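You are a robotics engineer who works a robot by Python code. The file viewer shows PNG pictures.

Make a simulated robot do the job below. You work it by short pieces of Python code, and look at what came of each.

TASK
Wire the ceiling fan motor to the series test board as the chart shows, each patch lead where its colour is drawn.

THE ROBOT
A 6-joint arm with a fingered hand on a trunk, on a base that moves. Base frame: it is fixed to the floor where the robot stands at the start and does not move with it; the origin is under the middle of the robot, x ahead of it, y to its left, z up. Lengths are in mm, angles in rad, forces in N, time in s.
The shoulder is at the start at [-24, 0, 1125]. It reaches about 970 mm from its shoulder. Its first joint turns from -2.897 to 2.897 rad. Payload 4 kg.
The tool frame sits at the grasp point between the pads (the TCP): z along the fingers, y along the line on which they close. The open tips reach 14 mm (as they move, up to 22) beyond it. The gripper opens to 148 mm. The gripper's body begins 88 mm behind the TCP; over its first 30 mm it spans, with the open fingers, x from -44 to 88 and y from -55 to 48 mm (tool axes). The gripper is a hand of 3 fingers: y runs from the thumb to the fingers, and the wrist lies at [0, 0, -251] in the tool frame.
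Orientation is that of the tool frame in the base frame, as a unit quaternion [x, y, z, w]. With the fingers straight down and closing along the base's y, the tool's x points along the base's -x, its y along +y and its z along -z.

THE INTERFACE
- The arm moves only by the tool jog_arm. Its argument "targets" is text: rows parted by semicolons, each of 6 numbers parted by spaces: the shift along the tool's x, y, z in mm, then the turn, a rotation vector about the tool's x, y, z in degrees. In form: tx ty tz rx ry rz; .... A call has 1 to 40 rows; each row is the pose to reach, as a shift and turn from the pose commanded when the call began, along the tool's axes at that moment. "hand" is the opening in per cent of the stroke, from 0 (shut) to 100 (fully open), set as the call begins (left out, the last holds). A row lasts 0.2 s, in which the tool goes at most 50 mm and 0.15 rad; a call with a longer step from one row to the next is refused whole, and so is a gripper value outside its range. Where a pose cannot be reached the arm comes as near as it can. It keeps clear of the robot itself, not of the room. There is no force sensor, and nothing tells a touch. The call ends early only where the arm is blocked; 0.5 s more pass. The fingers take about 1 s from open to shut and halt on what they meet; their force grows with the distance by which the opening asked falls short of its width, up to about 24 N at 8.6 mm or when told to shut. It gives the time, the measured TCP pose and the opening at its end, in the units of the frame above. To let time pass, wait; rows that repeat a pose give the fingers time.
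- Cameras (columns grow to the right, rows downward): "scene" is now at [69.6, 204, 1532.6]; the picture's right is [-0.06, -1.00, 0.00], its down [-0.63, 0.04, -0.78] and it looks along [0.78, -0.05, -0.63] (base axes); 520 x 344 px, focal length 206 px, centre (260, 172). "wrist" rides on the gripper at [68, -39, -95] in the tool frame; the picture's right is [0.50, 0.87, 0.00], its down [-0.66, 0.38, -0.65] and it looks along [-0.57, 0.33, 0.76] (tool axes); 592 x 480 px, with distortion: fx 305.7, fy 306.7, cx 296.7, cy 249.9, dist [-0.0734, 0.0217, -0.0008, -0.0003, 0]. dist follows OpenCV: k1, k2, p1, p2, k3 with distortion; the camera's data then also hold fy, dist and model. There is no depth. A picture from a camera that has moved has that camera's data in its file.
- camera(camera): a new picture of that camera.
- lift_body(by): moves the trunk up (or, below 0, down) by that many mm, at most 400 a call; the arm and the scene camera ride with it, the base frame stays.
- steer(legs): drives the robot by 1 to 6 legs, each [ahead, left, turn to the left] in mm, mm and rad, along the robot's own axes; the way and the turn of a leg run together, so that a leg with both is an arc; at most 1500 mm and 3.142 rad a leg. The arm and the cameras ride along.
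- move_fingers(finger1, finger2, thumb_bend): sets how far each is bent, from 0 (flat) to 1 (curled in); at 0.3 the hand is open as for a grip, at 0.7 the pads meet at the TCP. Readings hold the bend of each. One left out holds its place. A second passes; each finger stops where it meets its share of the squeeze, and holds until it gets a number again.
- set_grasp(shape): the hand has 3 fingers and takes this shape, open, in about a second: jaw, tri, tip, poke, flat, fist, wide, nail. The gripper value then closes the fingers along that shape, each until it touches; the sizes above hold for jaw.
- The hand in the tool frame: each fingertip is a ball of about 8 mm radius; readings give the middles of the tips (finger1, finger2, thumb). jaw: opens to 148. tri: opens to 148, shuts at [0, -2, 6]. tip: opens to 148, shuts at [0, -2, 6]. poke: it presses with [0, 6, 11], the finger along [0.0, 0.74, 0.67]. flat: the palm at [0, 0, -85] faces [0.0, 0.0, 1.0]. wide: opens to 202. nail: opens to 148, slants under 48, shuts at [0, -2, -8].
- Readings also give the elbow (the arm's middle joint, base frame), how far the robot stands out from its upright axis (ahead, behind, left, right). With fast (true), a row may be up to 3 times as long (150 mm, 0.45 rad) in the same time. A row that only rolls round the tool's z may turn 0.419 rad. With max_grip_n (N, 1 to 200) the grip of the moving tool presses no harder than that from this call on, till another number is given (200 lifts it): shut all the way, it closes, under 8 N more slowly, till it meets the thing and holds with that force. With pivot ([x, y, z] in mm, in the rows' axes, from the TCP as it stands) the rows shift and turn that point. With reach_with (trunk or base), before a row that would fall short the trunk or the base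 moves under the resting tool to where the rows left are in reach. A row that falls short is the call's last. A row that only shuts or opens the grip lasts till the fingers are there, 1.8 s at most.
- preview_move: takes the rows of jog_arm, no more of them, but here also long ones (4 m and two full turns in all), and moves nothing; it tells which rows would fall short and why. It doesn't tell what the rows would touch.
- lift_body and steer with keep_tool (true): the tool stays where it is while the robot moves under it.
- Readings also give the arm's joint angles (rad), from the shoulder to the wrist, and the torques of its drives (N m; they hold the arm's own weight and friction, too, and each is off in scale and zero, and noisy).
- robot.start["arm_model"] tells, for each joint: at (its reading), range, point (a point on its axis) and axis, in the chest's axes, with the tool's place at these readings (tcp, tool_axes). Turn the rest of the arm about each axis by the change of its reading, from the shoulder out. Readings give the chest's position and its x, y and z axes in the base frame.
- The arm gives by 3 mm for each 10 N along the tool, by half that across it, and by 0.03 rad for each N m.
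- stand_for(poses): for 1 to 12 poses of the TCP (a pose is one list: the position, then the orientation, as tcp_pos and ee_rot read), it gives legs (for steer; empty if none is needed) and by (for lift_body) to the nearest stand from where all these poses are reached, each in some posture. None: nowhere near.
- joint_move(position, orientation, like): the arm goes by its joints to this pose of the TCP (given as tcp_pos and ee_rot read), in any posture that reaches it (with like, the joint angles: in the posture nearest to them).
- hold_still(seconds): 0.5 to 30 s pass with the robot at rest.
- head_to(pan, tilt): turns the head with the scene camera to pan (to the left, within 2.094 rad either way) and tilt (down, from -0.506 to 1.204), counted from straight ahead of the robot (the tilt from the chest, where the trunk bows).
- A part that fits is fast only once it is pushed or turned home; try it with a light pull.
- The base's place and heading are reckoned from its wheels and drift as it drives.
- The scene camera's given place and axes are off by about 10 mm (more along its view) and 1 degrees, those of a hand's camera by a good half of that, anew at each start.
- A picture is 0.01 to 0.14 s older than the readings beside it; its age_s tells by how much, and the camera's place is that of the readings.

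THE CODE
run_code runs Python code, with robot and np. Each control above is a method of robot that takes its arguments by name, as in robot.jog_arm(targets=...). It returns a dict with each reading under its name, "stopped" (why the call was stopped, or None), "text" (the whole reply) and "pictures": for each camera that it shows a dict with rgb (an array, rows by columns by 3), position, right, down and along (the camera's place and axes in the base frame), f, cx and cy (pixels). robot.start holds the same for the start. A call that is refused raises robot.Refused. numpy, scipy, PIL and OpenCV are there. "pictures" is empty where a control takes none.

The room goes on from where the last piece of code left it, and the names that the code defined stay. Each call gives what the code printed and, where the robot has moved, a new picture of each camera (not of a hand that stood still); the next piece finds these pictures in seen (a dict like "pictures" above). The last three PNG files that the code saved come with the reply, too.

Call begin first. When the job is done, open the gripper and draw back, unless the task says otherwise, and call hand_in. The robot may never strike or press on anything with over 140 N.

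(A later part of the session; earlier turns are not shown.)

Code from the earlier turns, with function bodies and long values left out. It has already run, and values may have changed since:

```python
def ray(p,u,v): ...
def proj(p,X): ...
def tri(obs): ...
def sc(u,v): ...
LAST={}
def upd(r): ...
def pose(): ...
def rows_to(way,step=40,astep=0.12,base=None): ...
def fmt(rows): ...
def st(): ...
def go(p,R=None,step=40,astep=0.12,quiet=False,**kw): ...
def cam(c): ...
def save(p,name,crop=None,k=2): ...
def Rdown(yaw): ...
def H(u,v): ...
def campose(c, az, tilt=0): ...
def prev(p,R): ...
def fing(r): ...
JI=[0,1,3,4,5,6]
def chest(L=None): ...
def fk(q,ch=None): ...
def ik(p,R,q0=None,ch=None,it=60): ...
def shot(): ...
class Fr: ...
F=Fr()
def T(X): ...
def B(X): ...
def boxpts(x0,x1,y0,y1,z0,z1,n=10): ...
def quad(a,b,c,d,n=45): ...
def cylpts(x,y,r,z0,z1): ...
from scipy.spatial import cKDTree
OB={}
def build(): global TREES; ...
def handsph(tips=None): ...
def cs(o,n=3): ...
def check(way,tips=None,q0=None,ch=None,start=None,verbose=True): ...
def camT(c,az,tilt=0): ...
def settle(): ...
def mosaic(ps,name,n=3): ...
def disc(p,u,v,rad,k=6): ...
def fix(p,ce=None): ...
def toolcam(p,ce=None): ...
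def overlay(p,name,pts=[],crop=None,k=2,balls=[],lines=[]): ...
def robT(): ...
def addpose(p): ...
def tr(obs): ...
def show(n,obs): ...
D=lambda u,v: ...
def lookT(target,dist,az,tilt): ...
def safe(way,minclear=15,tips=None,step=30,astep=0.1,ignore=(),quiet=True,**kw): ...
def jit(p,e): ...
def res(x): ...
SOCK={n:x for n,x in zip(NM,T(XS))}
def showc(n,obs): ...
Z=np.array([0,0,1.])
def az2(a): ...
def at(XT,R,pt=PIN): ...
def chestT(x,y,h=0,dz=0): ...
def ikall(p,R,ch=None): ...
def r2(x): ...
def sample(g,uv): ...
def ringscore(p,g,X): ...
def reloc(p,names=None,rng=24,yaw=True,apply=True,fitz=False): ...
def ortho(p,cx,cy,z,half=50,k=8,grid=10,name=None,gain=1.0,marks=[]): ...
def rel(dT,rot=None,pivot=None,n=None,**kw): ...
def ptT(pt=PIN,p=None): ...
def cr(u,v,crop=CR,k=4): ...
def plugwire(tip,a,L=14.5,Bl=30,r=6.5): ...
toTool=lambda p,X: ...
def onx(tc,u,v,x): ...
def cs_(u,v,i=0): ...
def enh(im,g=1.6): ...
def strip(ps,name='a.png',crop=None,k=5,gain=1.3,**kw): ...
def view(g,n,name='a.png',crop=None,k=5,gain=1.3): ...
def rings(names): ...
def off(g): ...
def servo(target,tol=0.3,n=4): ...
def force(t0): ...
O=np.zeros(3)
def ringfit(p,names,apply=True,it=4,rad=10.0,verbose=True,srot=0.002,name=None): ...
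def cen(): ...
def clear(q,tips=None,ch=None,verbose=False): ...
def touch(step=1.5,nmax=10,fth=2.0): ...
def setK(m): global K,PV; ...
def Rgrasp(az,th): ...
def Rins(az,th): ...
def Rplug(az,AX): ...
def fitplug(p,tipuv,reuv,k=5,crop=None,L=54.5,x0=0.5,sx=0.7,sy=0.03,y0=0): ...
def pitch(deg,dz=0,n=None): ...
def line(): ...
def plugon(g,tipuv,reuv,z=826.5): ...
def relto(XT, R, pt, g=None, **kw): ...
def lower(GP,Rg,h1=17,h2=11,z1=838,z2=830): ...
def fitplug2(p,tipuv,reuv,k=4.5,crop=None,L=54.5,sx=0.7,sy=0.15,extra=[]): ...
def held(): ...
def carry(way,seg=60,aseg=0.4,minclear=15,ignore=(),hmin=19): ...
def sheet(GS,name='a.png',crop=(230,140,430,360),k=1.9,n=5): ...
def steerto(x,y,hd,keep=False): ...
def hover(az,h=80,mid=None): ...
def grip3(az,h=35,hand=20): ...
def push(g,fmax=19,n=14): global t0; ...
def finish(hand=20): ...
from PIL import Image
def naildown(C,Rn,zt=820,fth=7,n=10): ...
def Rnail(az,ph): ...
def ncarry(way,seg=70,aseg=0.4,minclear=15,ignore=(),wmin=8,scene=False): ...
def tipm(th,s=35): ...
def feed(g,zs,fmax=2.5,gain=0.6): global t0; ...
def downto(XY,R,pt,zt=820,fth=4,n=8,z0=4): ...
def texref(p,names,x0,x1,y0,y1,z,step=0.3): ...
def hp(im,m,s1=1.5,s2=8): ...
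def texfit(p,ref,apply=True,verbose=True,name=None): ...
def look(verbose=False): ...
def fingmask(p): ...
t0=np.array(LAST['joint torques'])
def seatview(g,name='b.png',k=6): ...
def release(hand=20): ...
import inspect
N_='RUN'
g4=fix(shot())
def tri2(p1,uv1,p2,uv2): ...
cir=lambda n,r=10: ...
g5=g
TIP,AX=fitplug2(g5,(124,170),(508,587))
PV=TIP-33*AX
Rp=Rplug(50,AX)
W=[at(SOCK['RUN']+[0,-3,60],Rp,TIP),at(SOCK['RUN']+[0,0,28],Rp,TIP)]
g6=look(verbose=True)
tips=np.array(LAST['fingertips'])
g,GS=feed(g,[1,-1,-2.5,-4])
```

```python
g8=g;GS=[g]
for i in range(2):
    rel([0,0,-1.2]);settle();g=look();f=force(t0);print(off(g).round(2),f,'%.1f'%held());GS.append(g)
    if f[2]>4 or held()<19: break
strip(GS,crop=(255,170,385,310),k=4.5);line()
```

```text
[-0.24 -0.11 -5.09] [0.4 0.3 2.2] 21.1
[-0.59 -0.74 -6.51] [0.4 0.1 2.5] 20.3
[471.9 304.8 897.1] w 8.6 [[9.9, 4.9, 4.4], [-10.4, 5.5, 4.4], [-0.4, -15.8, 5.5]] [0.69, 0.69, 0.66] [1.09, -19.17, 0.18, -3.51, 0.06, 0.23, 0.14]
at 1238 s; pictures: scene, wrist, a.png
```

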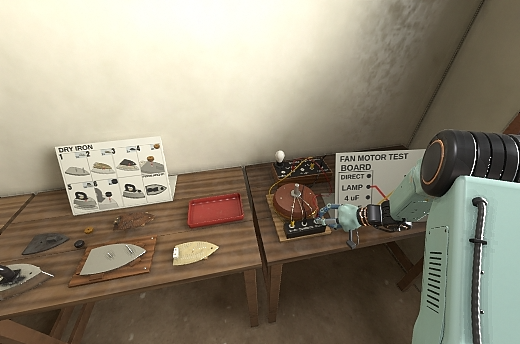

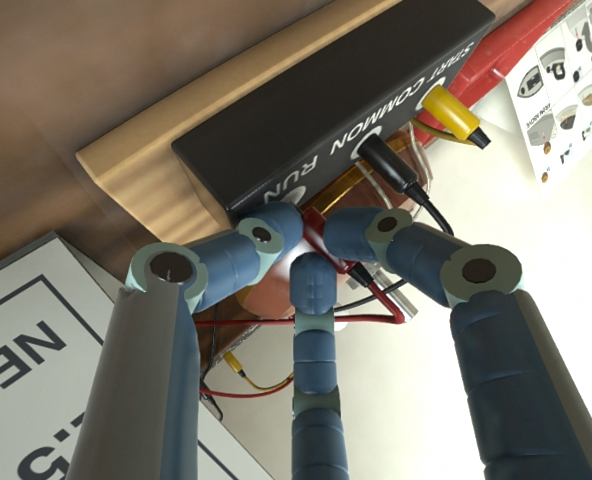

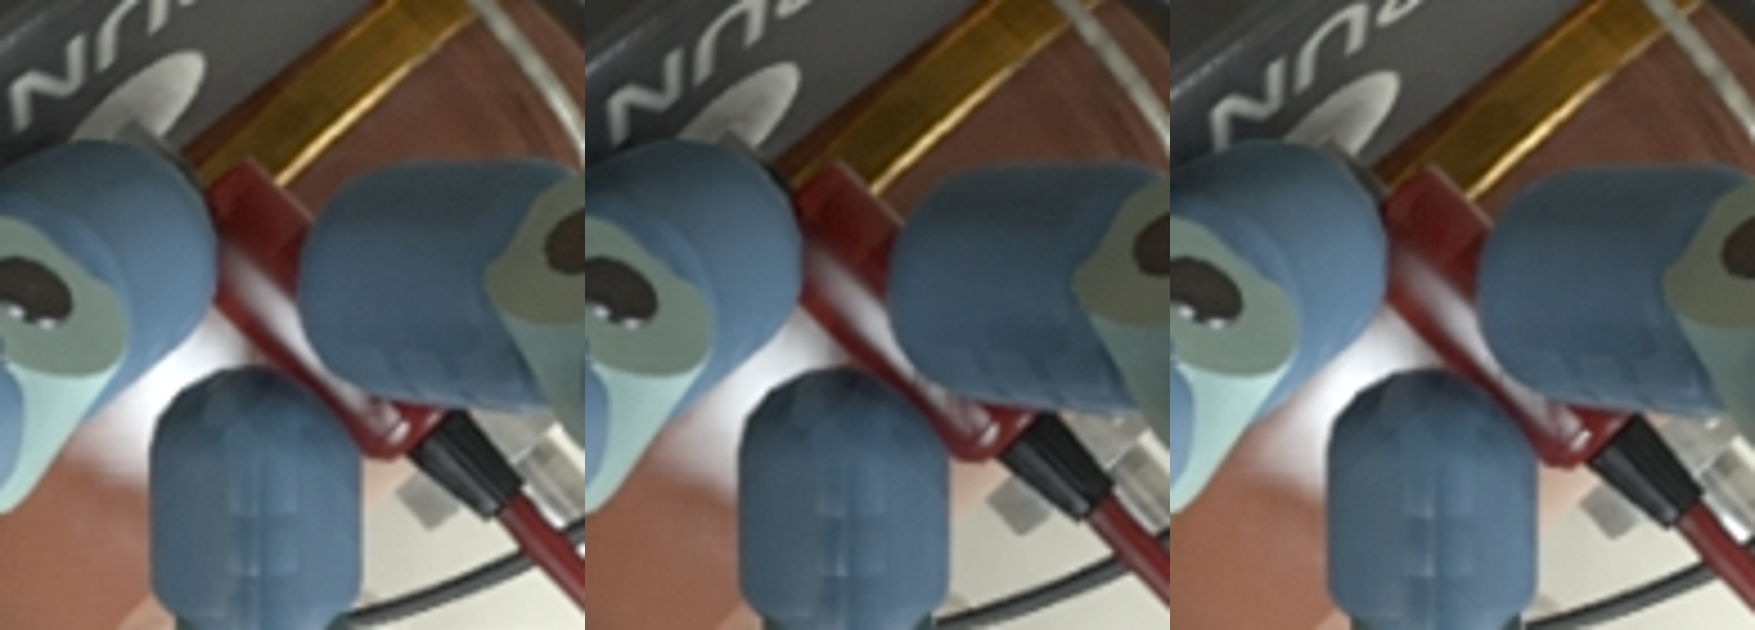

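```python
GS=[g];ft=F.t.copy()
pitch(6,dz=-0.8);settle();g=look(True);f=force(t0);print(ptT(PV,g)-SOCK['RUN'],f,'%.1f'%held());GS.append(g)
ims=[enh(overlay(p,None,crop=(245,160,385,310),k=5.5,lines=plugwire(B(SOCK[N_]-[0,0,5.5]),-Z)),1.4) for p in GS];Image.fromarray(np.hstack(ims)).save('a.png');line()
```

```text
ringfit n 125 shift [ 0.69 -0.53 -0.56] rot [ 0.02 -0.02 -0.02] med 0.15 px
[-0.593 -0.832 26.433] [-0.6  0.2  1.7] 20.3
[469.5 305.5 898.5] w 8.6 [[9.9, 4.9, 4.4], [-10.4, 5.5, 4.4], [-0.4, -15.8, 5.5]] [0.69, 0.69, 0.66] [1.24, -19.38, 0.31, -4.3, 0.26, 0.48, 0.12]
at 1239 s; pictures: scene, wrist, a.png
```

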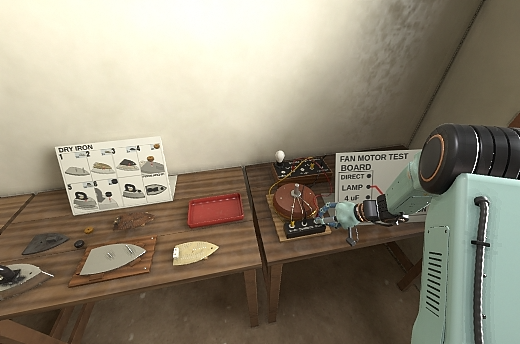

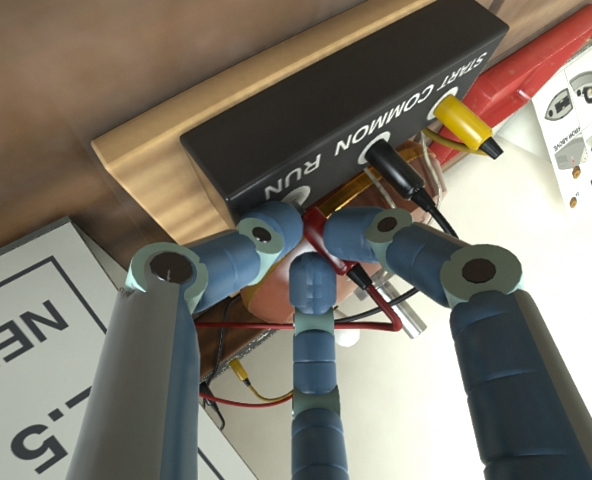

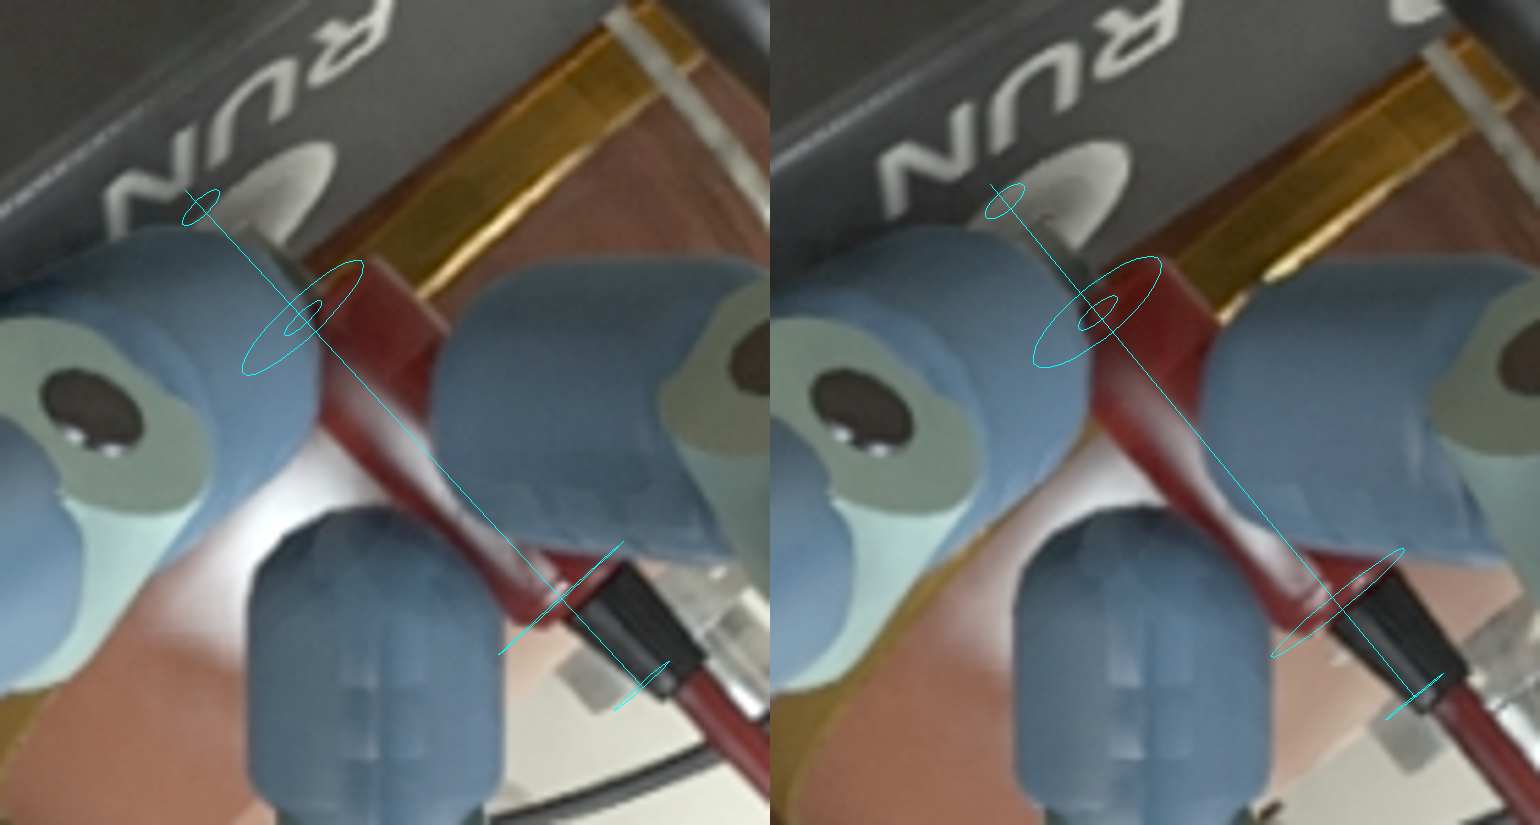

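```python
GS=[g]
pitch(6,dz=-1.5);settle();g=look(True);f=force(t0);print(ptT(PV,g)-SOCK['RUN'],f,'%.1f'%held());GS.append(g)
ims=[enh(overlay(p,None,crop=(245,160,385,310),k=5.5,lines=plugwire(B(SOCK[N_]-[0,0,5.5]),-Z)),1.4) for p in GS[-1:]]+[enh(overlay(g,None,crop=(245,160,385,310),k=5.5),1.4)];Image.fromarray(np.hstack(ims)).save('a.png');line()
```

```text
ringfit n 127 shift [-1.53  2.06  1.21] rot [ 0.09 -0.01 -0.01] med 0.17 px
[-0.229 -1.534 24.087] [-1.   0.4  4.5] 21.1
[471.2 304.  895.5] w 9.1 [[10.7, 5.8, 4.9], [-10.4, 5.5, 4.4], [-0.4, -15.8, 5.5]] [0.69, 0.69, 0.66] [1.03, -18.22, 0.31, -3.8, 0.02, 0.04, 0.11]
at 1241 s; pictures: scene, wrist, a.png
```

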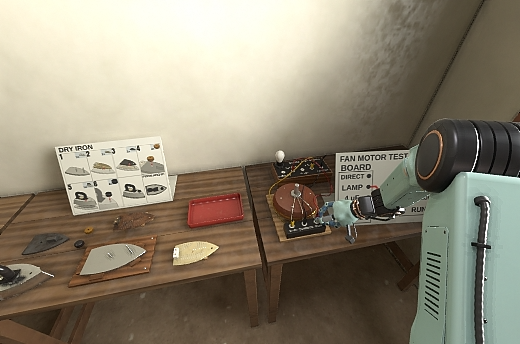

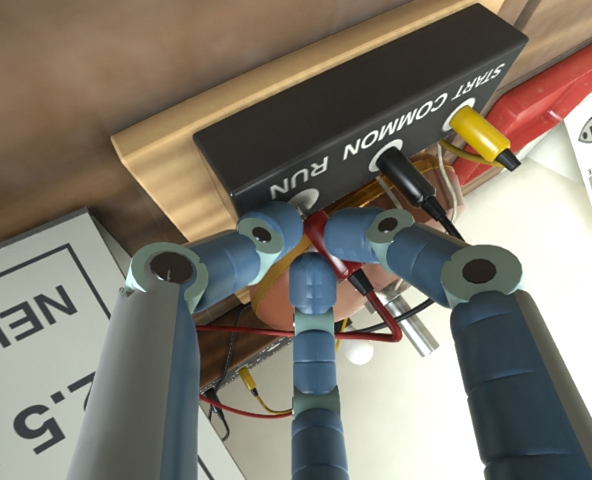

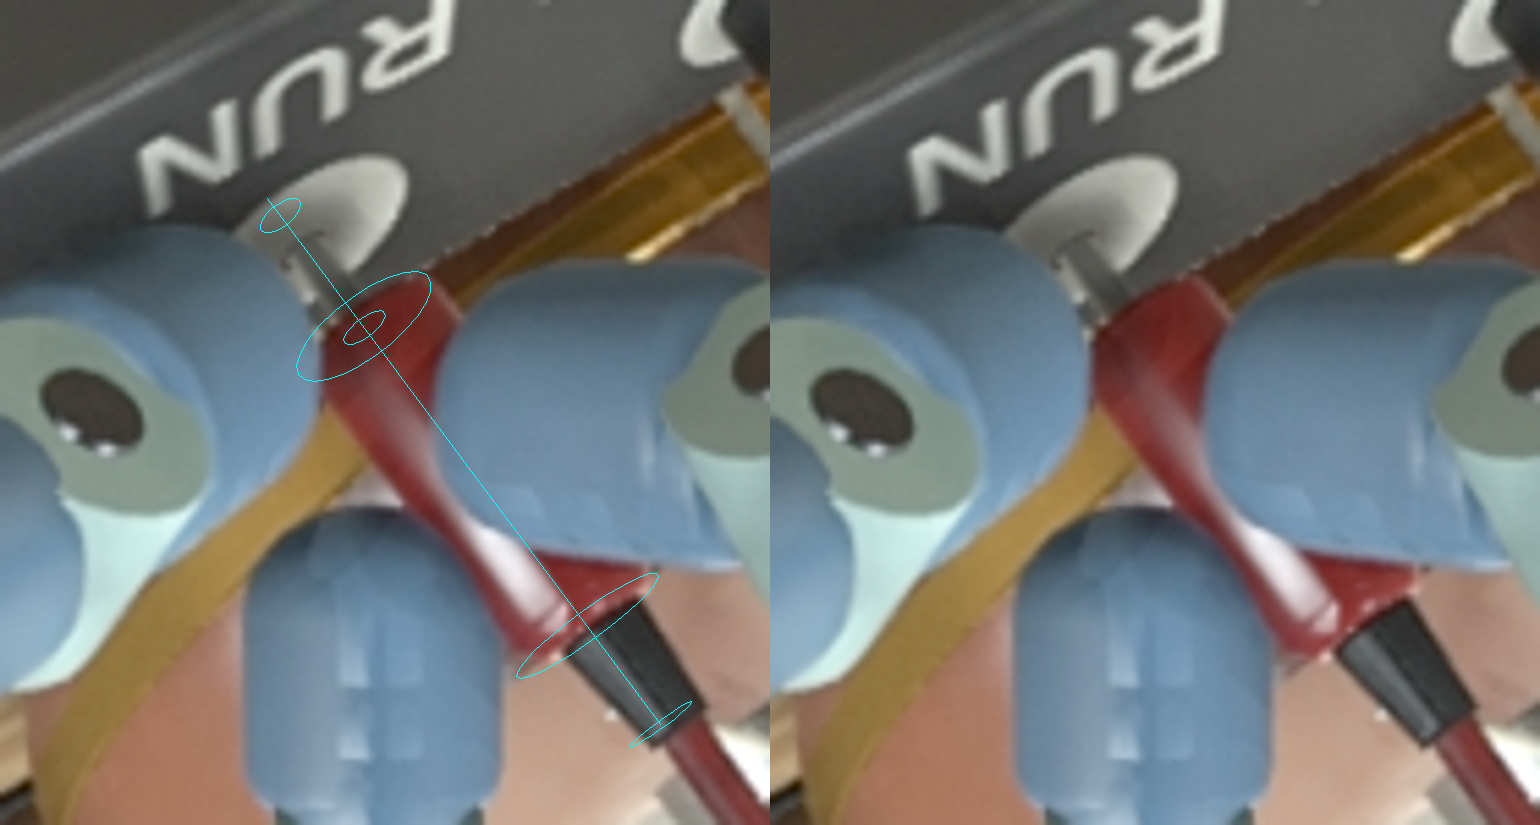

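```python
def depthview(g,d=5.5,crop=(245,160,385,320)):
    Image.fromarray(np.hstack([enh(overlay(g,None,crop=crop,k=5.5,lines=plugwire(B(SOCK[N_]-[0,0,d]),-Z)),1.4),enh(overlay(g,None,crop=crop,k=5.5),1.4)])).save('a.png')
pitch(5,dz=-1.5);settle();g=look(True);f=force(t0);print(ptT(PV,g)-SOCK['RUN'],f,'%.1f'%held());depthview(g);line()
```

```text
ringfit n 130 shift [ 0.68 -0.73 -1.55] rot [ 0.02 -0.02 -0.04] med 0.22 px
[-0.688 -0.86  22.606] [-1.3  0.6  3.9] 21.1
[470.8 304.2 894.1] w 8.9 [[10.7, 5.8, 4.9], [-10.4, 5.5, 4.4], [-0.4, -15.8, 5.5]] [0.69, 0.69, 0.66] [1.27, -18.31, 0.29, -4.15, 0.11, 0.21, 0.1]
at 1242 s; pictures: scene, wrist, a.png
```

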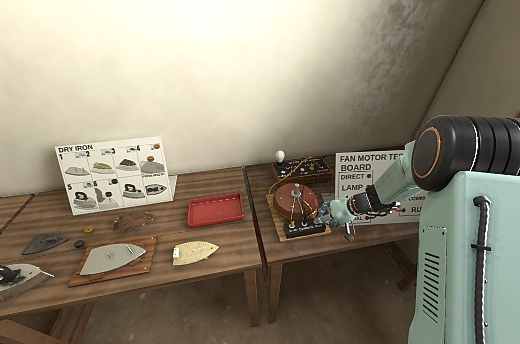

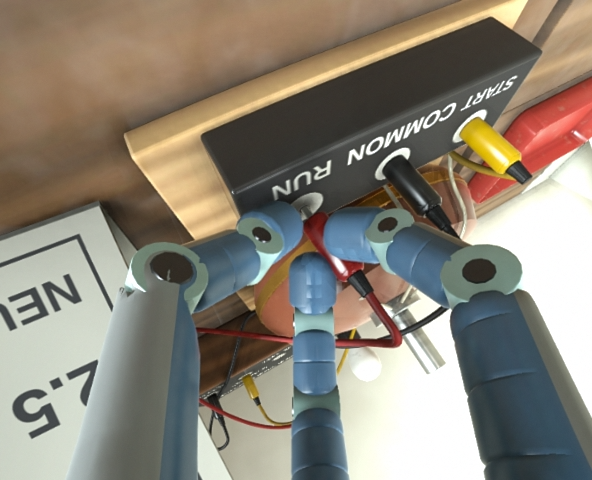

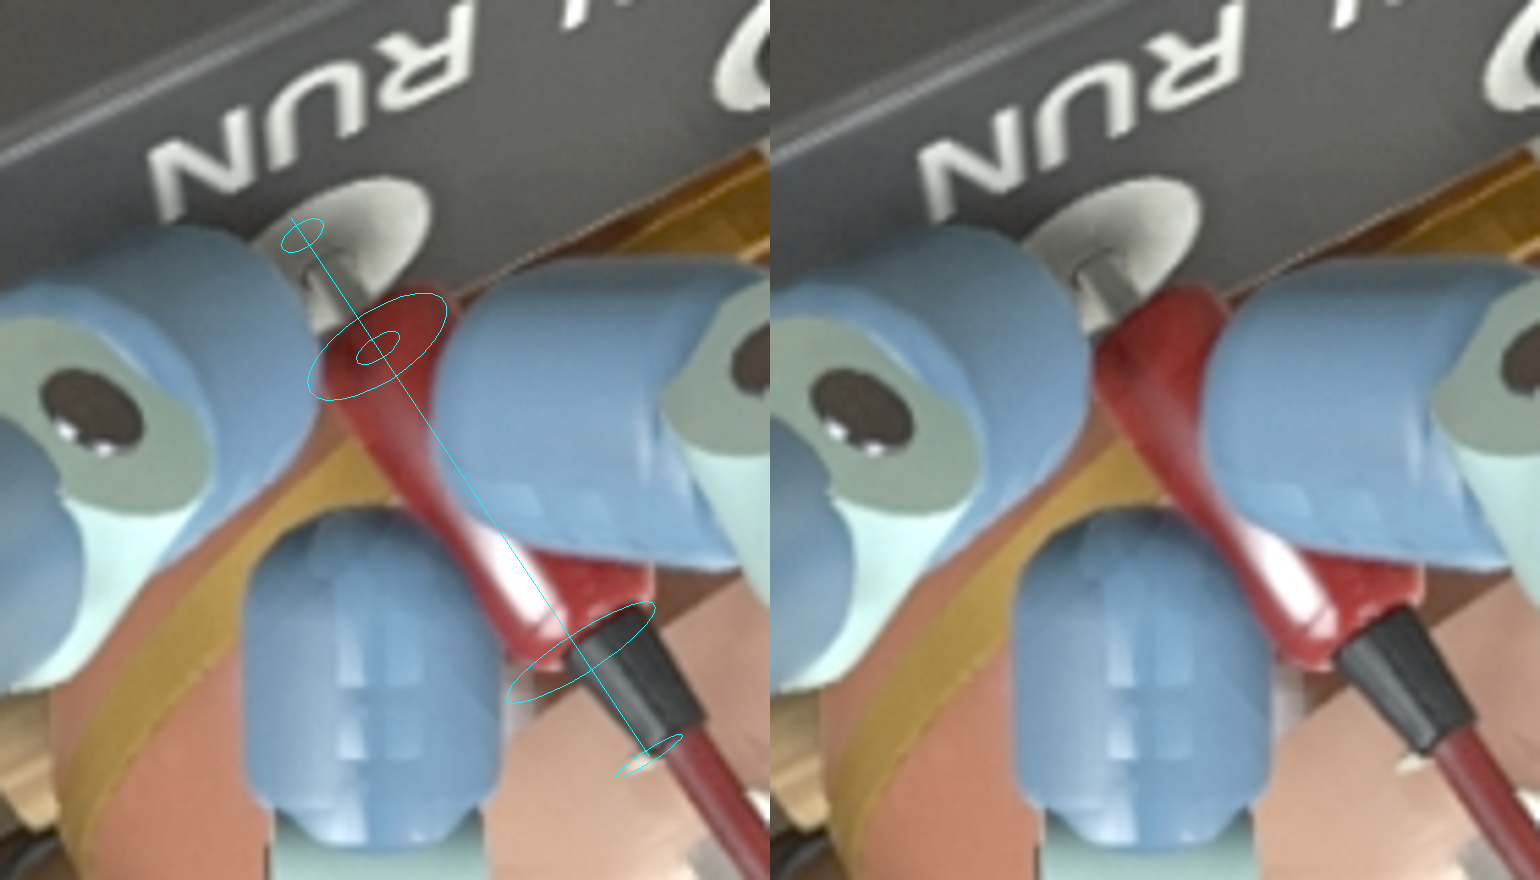

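```python
GS=[g]
for i in range(3):
    pitch(3,dz=-1.4);settle();g=look();f=force(t0);print(ptT(PV,g)-SOCK['RUN'],f,'%.1f'%held());GS.append(g)
    if held()<18.5 or f[2]>9: break
depthview(g,8.5);strip(GS,name='b.png',crop=(265,180,385,320),k=4);line()
```

```text
[-1.128 -0.935 21.391] [-2.1 -0.4  4.4] 21.6
[-0.413 -0.779 20.541] [-3.6 -0.1  3.8] 20.5
[-0.32 -0.99 19.06] [-3.  -0.1  5.2] 20.4
[472.9 304.  888.8] w 7.8 [[10.1, 5.9, 2.6], [-10.1, 3.2, 3.6], [-0.4, -15.8, 5.5]] [0.69, 0.7, 0.66] [0.23, -18.24, 0.33, -4.32, 0.19, 0.18, 0.1]
at 1245 s; pictures: scene, wrist, a.png, b.png
```

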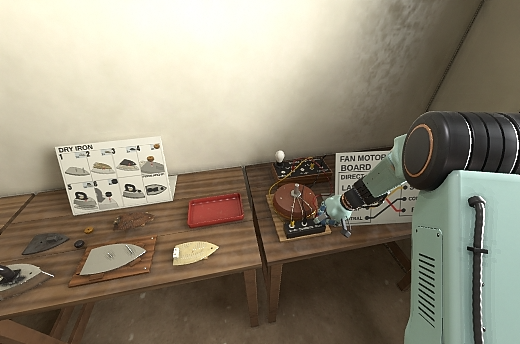

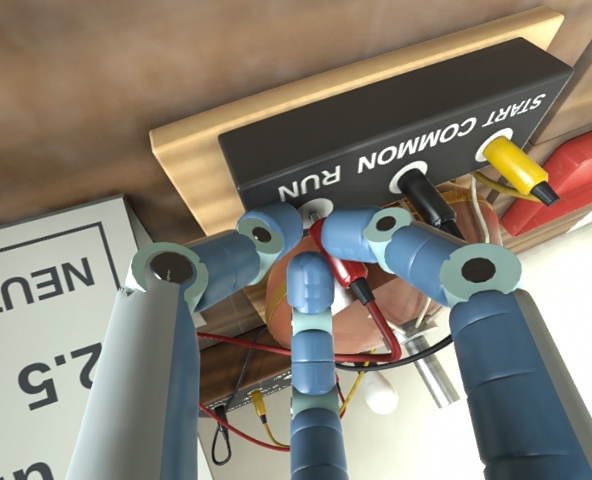

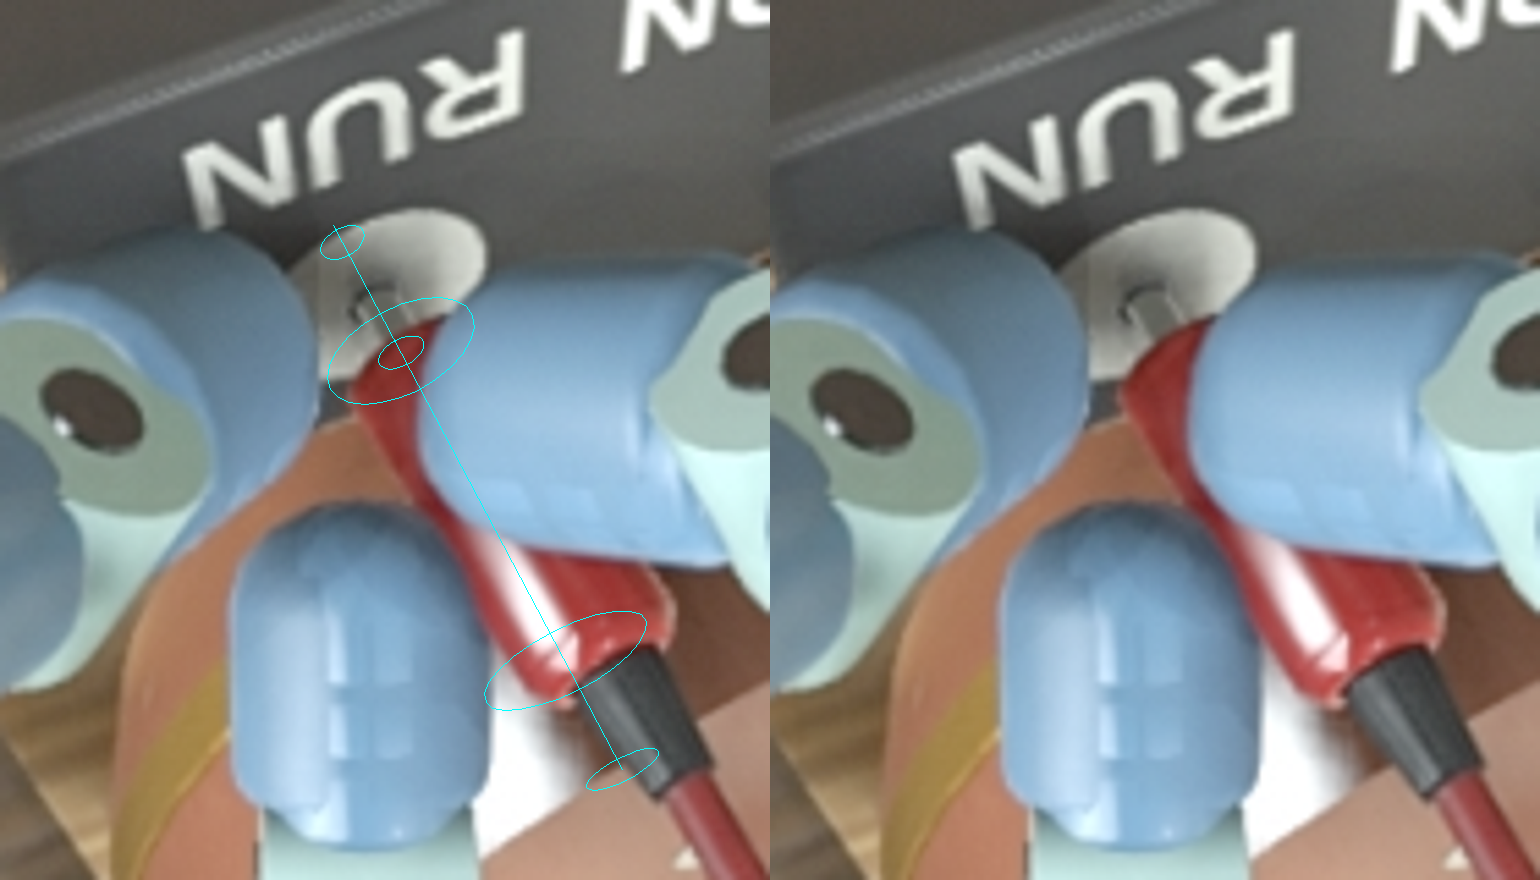

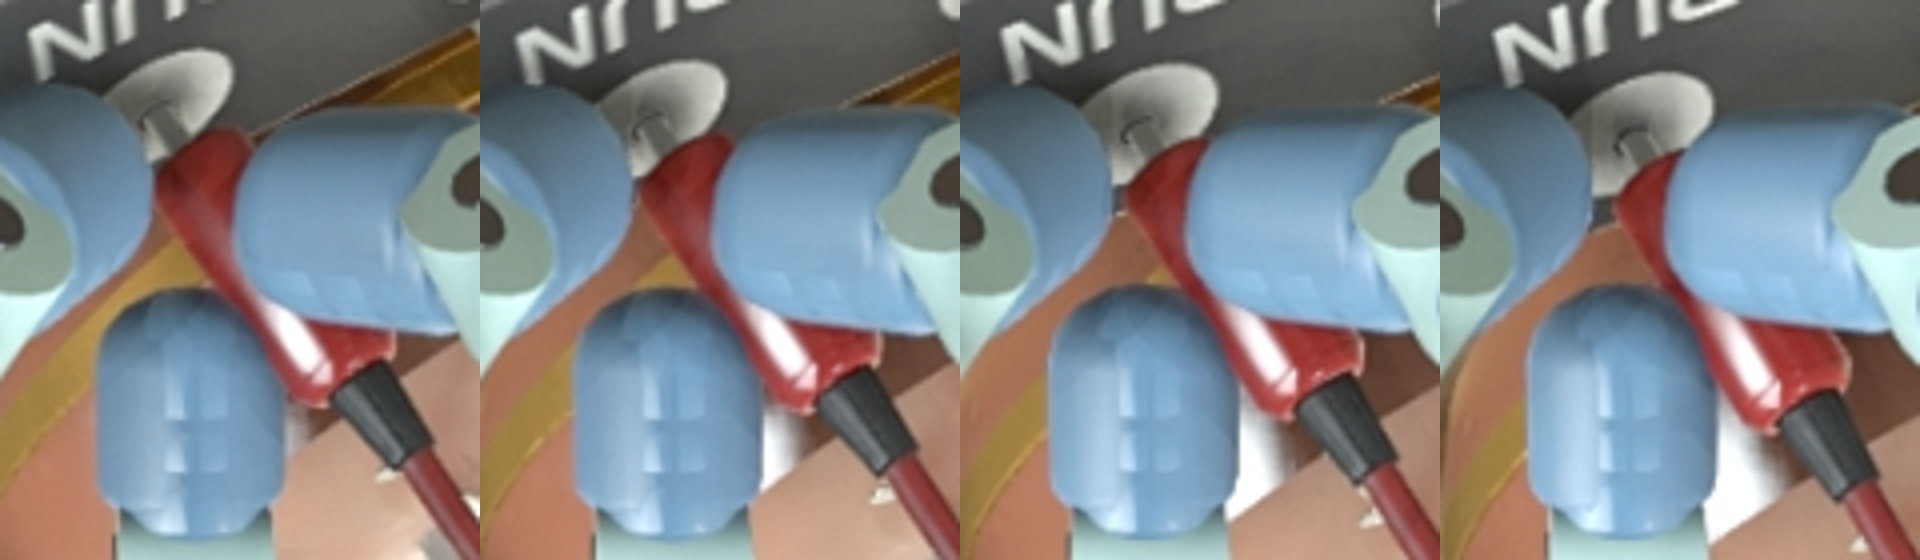

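```python
upd(robot.jog_arm(targets='0 0 0 0 0 0;0 0 0 0 0 0',hand=16));settle();g=look();depthview(g,7);line()
s=cam('scene');overlay(s,'b.png',crop=(265,140,385,250),k=7);None
```

```text
[470.9 303.  889.4] w 22.4 [[15.7, 8.2, 5.5], [-15.6, 8.2, 5.3], [-0.6, -20.2, 6.5]] [0.65, 0.65, 0.64] [0.98, -19.46, 0.28, -5.07, 0.23, 0.16, 0.1]
at 1247 s; pictures: scene, wrist, a.png, b.png
```

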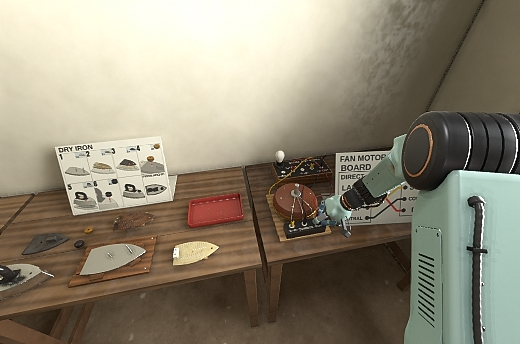

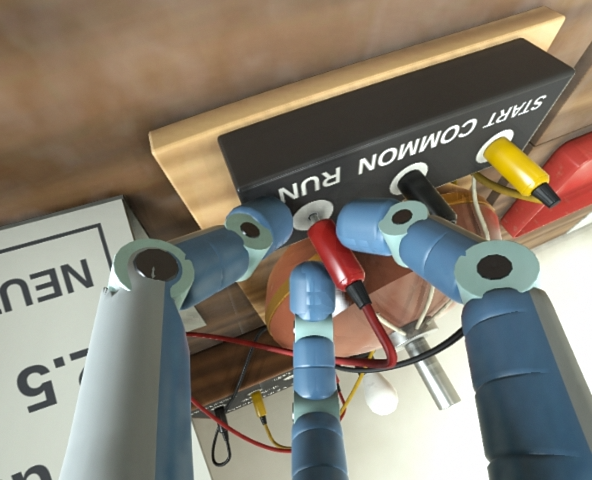

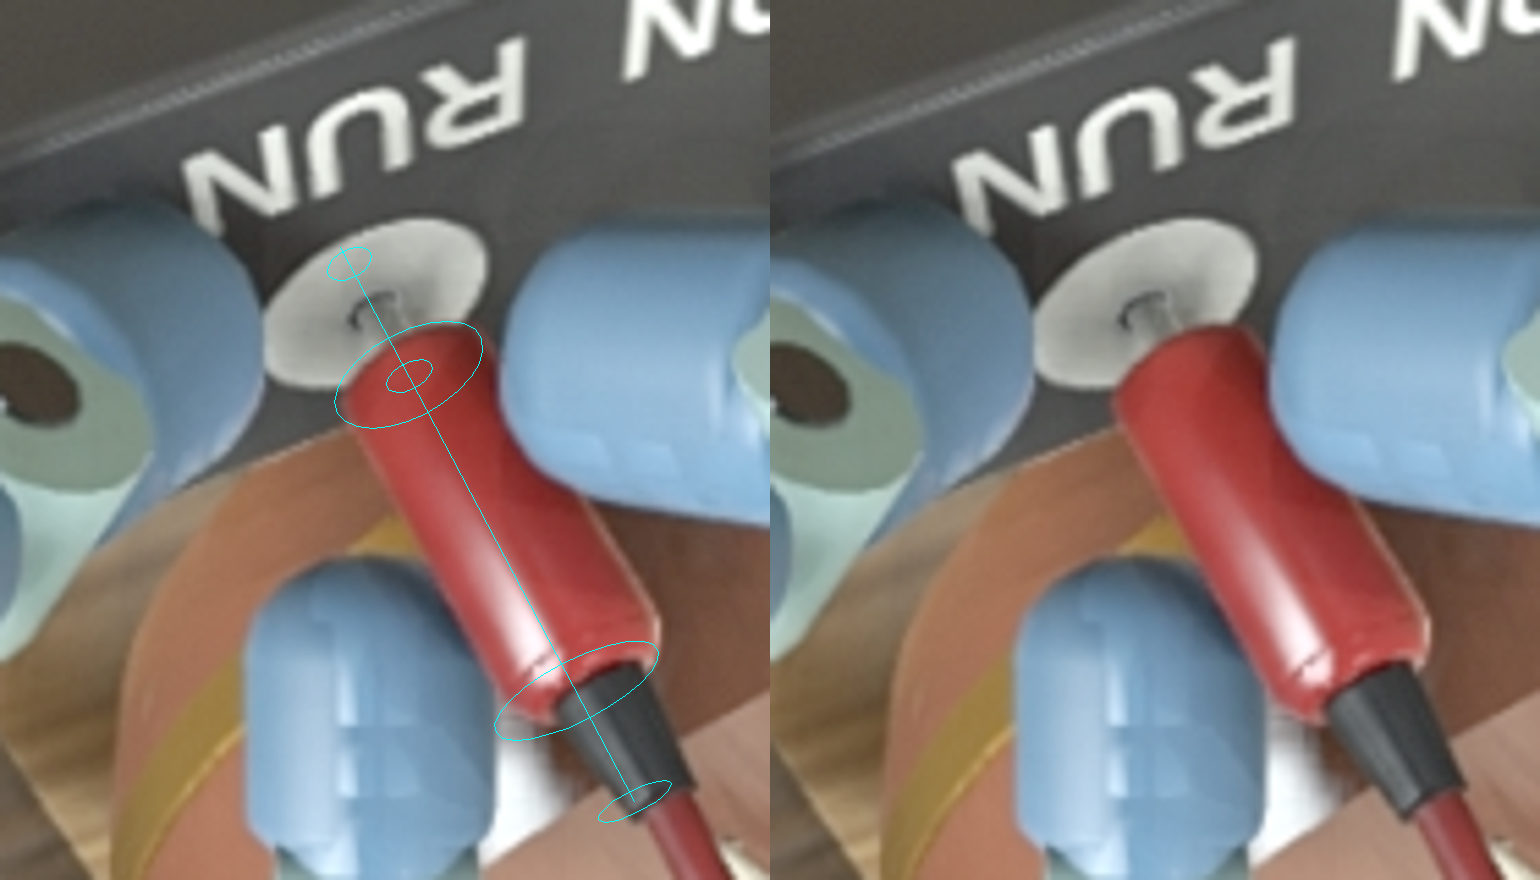

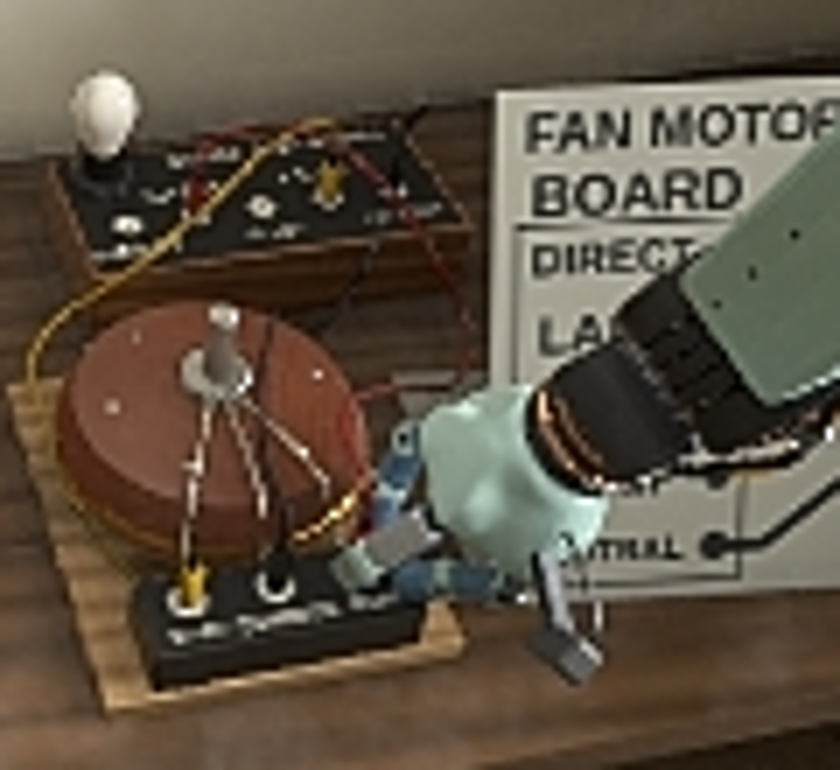

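```python
ga=g
setK(0)
upd(robot.jog_arm(targets='0 0 0 0 0 0',hand=20))
h=az2(50);rel([*(-h[:2]*22),8],n=3);rel([*(-h[:2]*25),25],n=3);settle();gb=look(True)
rel([0,0,0],rot=[0,0,-40],pivot=pose()[1].inv().apply(B(SOCK['RUN']+[0,0,40])-pose()[0]),n=8);settle();gc=look(True)
strip([gb,gc],crop=(120,90,480,450),k=2.6);line()
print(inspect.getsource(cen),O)
```

```text
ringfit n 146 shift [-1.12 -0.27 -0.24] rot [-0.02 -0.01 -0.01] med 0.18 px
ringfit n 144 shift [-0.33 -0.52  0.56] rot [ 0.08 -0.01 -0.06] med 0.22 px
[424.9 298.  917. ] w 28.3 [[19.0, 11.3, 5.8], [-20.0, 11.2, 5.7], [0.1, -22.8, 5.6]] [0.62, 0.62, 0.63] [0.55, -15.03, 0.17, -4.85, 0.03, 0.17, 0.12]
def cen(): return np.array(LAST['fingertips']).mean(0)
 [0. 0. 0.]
at 1252 s; pictures: scene, wrist, a.png
```

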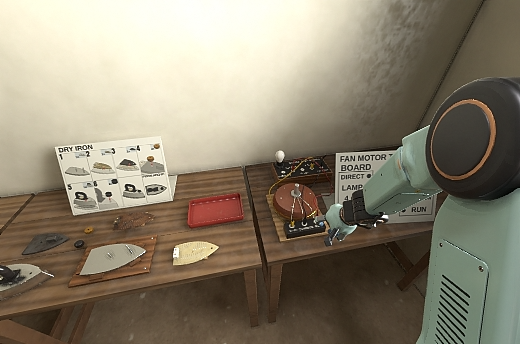

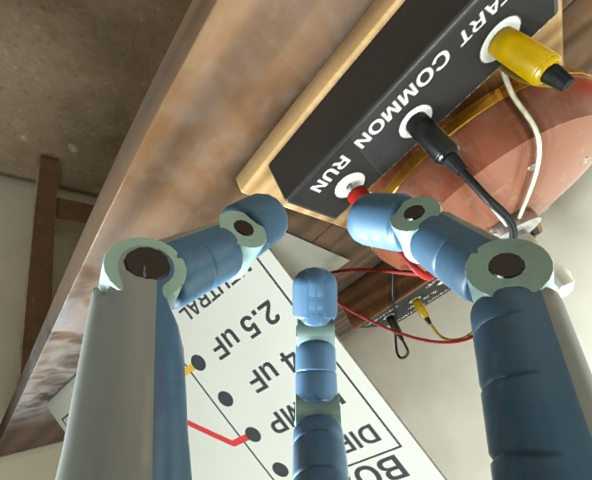

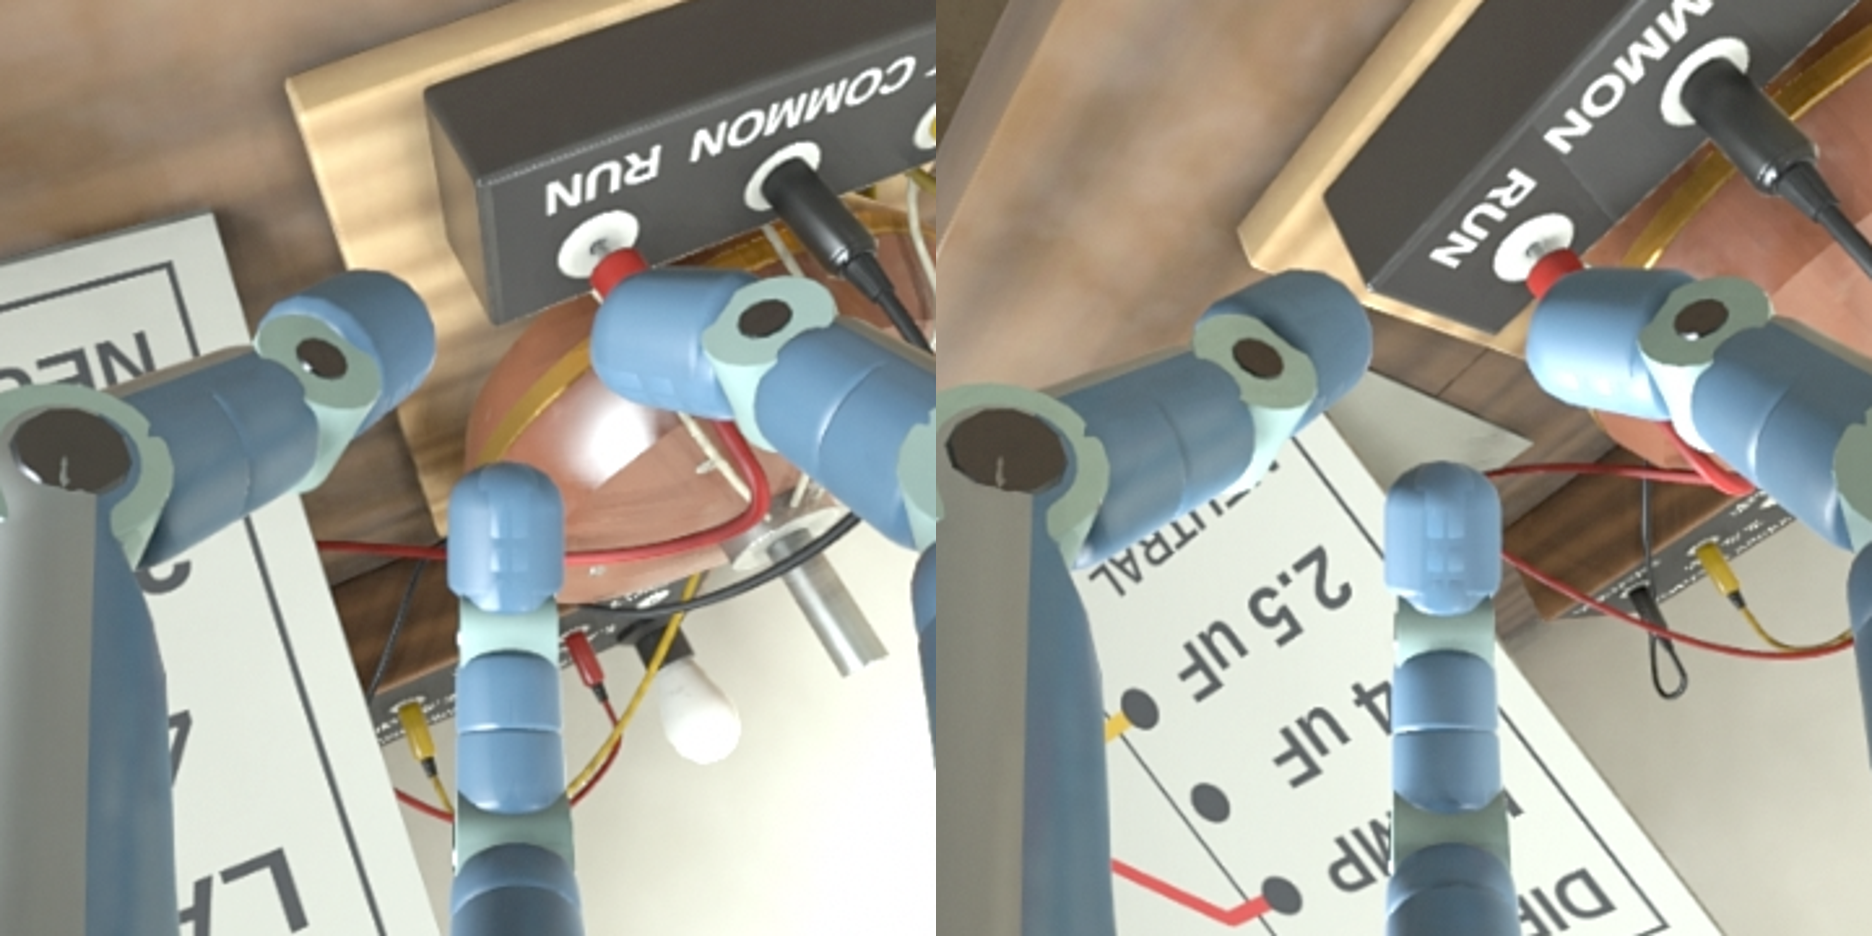

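```python
def dens(P,n=30): P=np.array(P,float);return np.vstack([np.linspace(a,b,n) for a,b in zip(P[:-1],P[1:])])
cb=np.array([(728,425),(752,465),(760,495),(745,522),(700,538),(620,552),(560,555),(440,553),(320,546)])/2.6+[120,90]
ca=dens([(362,300),(368,308),(383,330),(393,352),(388,363),(360,363),(335,360),(290,352),(240,341),(190,334)])
cc=dens((np.array([(1640,395),(1670,430),(1715,475),(1745,492),(1700,478),(1600,470),(1490,472),(1440,476)])-[936,0])/2.6+[120,90])
CORD=[]
for uv in cb:
    o,d=ray(gb,*uv);ts=np.arange(100,420,1.);X=o+ts[:,None]*d
    ea=cKDTree(ca).query(proj(ga,X))[0];ec=cKDTree(cc).query(proj(gc,X))[0];i=np.argmin(ea+ec);CORD.append(T(X[i]));v=CORD[-1]-SOCK['RUN'];print(CORD[-1].round(),'r %.0f az %.0f'%(np.hypot(*v[:2]),np.degrees(np.arctan2(v[1],v[0]))),ea[i].round(1),ec[i].round(1))
```

```text
[473. 307. 924.] r 3 az 87 1.1 0.2
[475. 308. 933.] r 5 az 52 1.2 0.4
[480. 308. 938.] r 9 az 27 0.9 0.4
[492. 307. 938.] r 20 az 8 1.9 0.1
[509. 302. 933.] r 36 az -3 1.2 0.2
[537. 290. 920.] r 66 az -12 0.7 0.4
[555. 278. 909.] r 86 az -18 0.4 0.5
[588. 246. 881.] r 129 az -27 1.0 0.5
[614. 205. 850.] r 173 az -35 0.7 0.7
at 1252 s; pictures: none, as the robot has not moved
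```

```python
OB['cordR']=dens(CORD[3:],20);build()
t20=np.array(LAST['fingertips']);tg=np.array([[11,6.3,5],[-11,6.3,5],[0,-12.7,5]])
for az in (-10,0,10,20):
    for hh,tt in ((50,t20),(36,t20),(36,tg),(26,tg),(22,tg)):
        q,e=ik(*at(SOCK['RUN']+[0,0,hh],Rins(az,0),O),np.array(LAST['joint angles']),it=80);print(az,hh,tt[0,0],q[JI].round(2),cs(clear(q,tt),4))
```

```text
-10 50 19.0 [ 0.21  0.58  1.61  0.04  0.82 -0.07] fing-motor:11 fing-cordR:14 fing-plugC:18 hand-plugC:45
-10 36 19.0 [ 0.21  0.6   1.62  0.04  0.79 -0.07] fing-motor:4 fing-plugC:17 fing-cordR:19 hand-plugC:33
-10 36 11.0 [ 0.21  0.6   1.62  0.04  0.79 -0.07] fing-motor:9 fing-cordR:17 fing-plugC:17 hand-plugC:33
-10 26 11.0 [ 0.21  0.62  1.62  0.04  0.77 -0.07] fing-motor:3 fing-plugC:16 fing-cordR:22 hand-plugC:25
-10 22 11.0 [ 0.21  0.63  1.62  0.04  0.76 -0.07] fing-motor:1 fing-plugC:16 fing-cordR:21 hand-plugC:22
0 50 19.0 [ 0.21  0.58  1.61  0.04  0.82 -0.24] fing-plugC:10 fing-motor:13 fing-cordR:17 hand-plugC:45
0 36 19.0 [ 0.21  0.6   1.62  0.04  0.79 -0.24] fing-motor:6 fing-plugC:10 fing-cordR:22 hand-plugC:33
0 36 11.0 [ 0.21  0.6   1.62  0.04  0.79 -0.24] fing-plugC:10 fing-motor:11 fing-cordR:20 hand-plugC:33
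0 26 11.0 [ 0.21  0.62  1.62  0.04  0.77 -0.24] fing-motor:5 fing-plugC:10 hand-plugC:25 fing-cordR:25
0 22 11.0 [ 0.21  0.63  1.62  0.04  0.76 -0.24] fing-motor:3 fing-plugC:9 hand-plugC:22 fing-cordR:25
10 50 19.0 [ 0.21  0.58  1.61  0.04  0.82 -0.42] fing-plugC:2 fing-motor:15 fing-cordR:18 hand-plugC:45
10 36 19.0 [ 0.21  0.6   1.62  0.04  0.79 -0.42] fing-plugC:2 fing-motor:9 fing-cordR:21 hand-plugC:33
10 36 11.0 [ 0.21  0.6   1.62  0.04  0.79 -0.42] fing-plugC:2 fing-motor:13 fing-cordR:19 hand-plugC:33
10 26 11.0 [ 0.21  0.62  1.62  0.04  0.77 -0.42] fing-plugC:2 fing-motor:8 fing-cordR:22 hand-plugC:25
10 22 11.0 [ 0.21  0.63  1.62  0.04  0.76 -0.42] fing-plugC:2 fing-motor:6 hand-plugC:22 fing-cordR:22
20 50 19.0 [ 0.21  0.58  1.61  0.04  0.82 -0.59] fing-plugC:-6 fing-cordR:13 fing-motor:18 hand-plugC:45
20 36 19.0 [ 0.21  0.6   1.62  0.04  0.79 -0.59] fing-plugC:-6 fing-motor:13 fing-cordR:14 hand-plugC:33
20 36 11.0 [ 0.21  0.6   1.62  0.04  0.79 -0.59] fing-plugC:-6 fing-cordR:14 fing-motor:16 hand-plugC:33
20 26 11.0 [ 0.21  0.62  1.62  0.04  0.77 -0.59] fing-plugC:-5 fing-motor:12 fing-cordR:15 hand-plugC:25
20 22 11.0 [ 0.21  0.63  1.62  0.04  0.76 -0.59] fing-plugC:-5 fing-motor:9 fing-cordR:15 hand-plugC:22
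at 1252 s; pictures: none, as the robot has not moved
```

```python
W=[at(SOCK['RUN']+[-42,0,54],Rins(0,12),O),at(SOCK['RUN']+[0,0,50],Rins(0,0),O)]
check(W)
relto(SOCK['RUN']+[-42,0,54],Rins(0,12),O);settle();g=look()
relto(SOCK['RUN']+[-15,0,51],Rins(0,3),O,g);settle();g=look();strip([g],crop=(200,110,460,370),k=3)
g=grip3(0,h=34)
```

```text
ikerr 0.0 q [ 0.21  0.58  1.61  0.04  0.82 -0.24] fing-plugC:-4 fing-motor:13 fing-cordR:17 hand-plugC:45
[-0.522  0.716 34.47 ]
[477.5 306.1 893.9] w 6.9 [[10.4, 6.3, 6.7], [-11.0, 5.3, 6.0], [0.9, -9.3, 5.2]] [0.68, 0.68, 0.68] [0.24, -22.7, 0.24, -6.8, 0.08, -0.06, 0.1]
at 1260 s; pictures: scene, wrist, a.png, b.png
```

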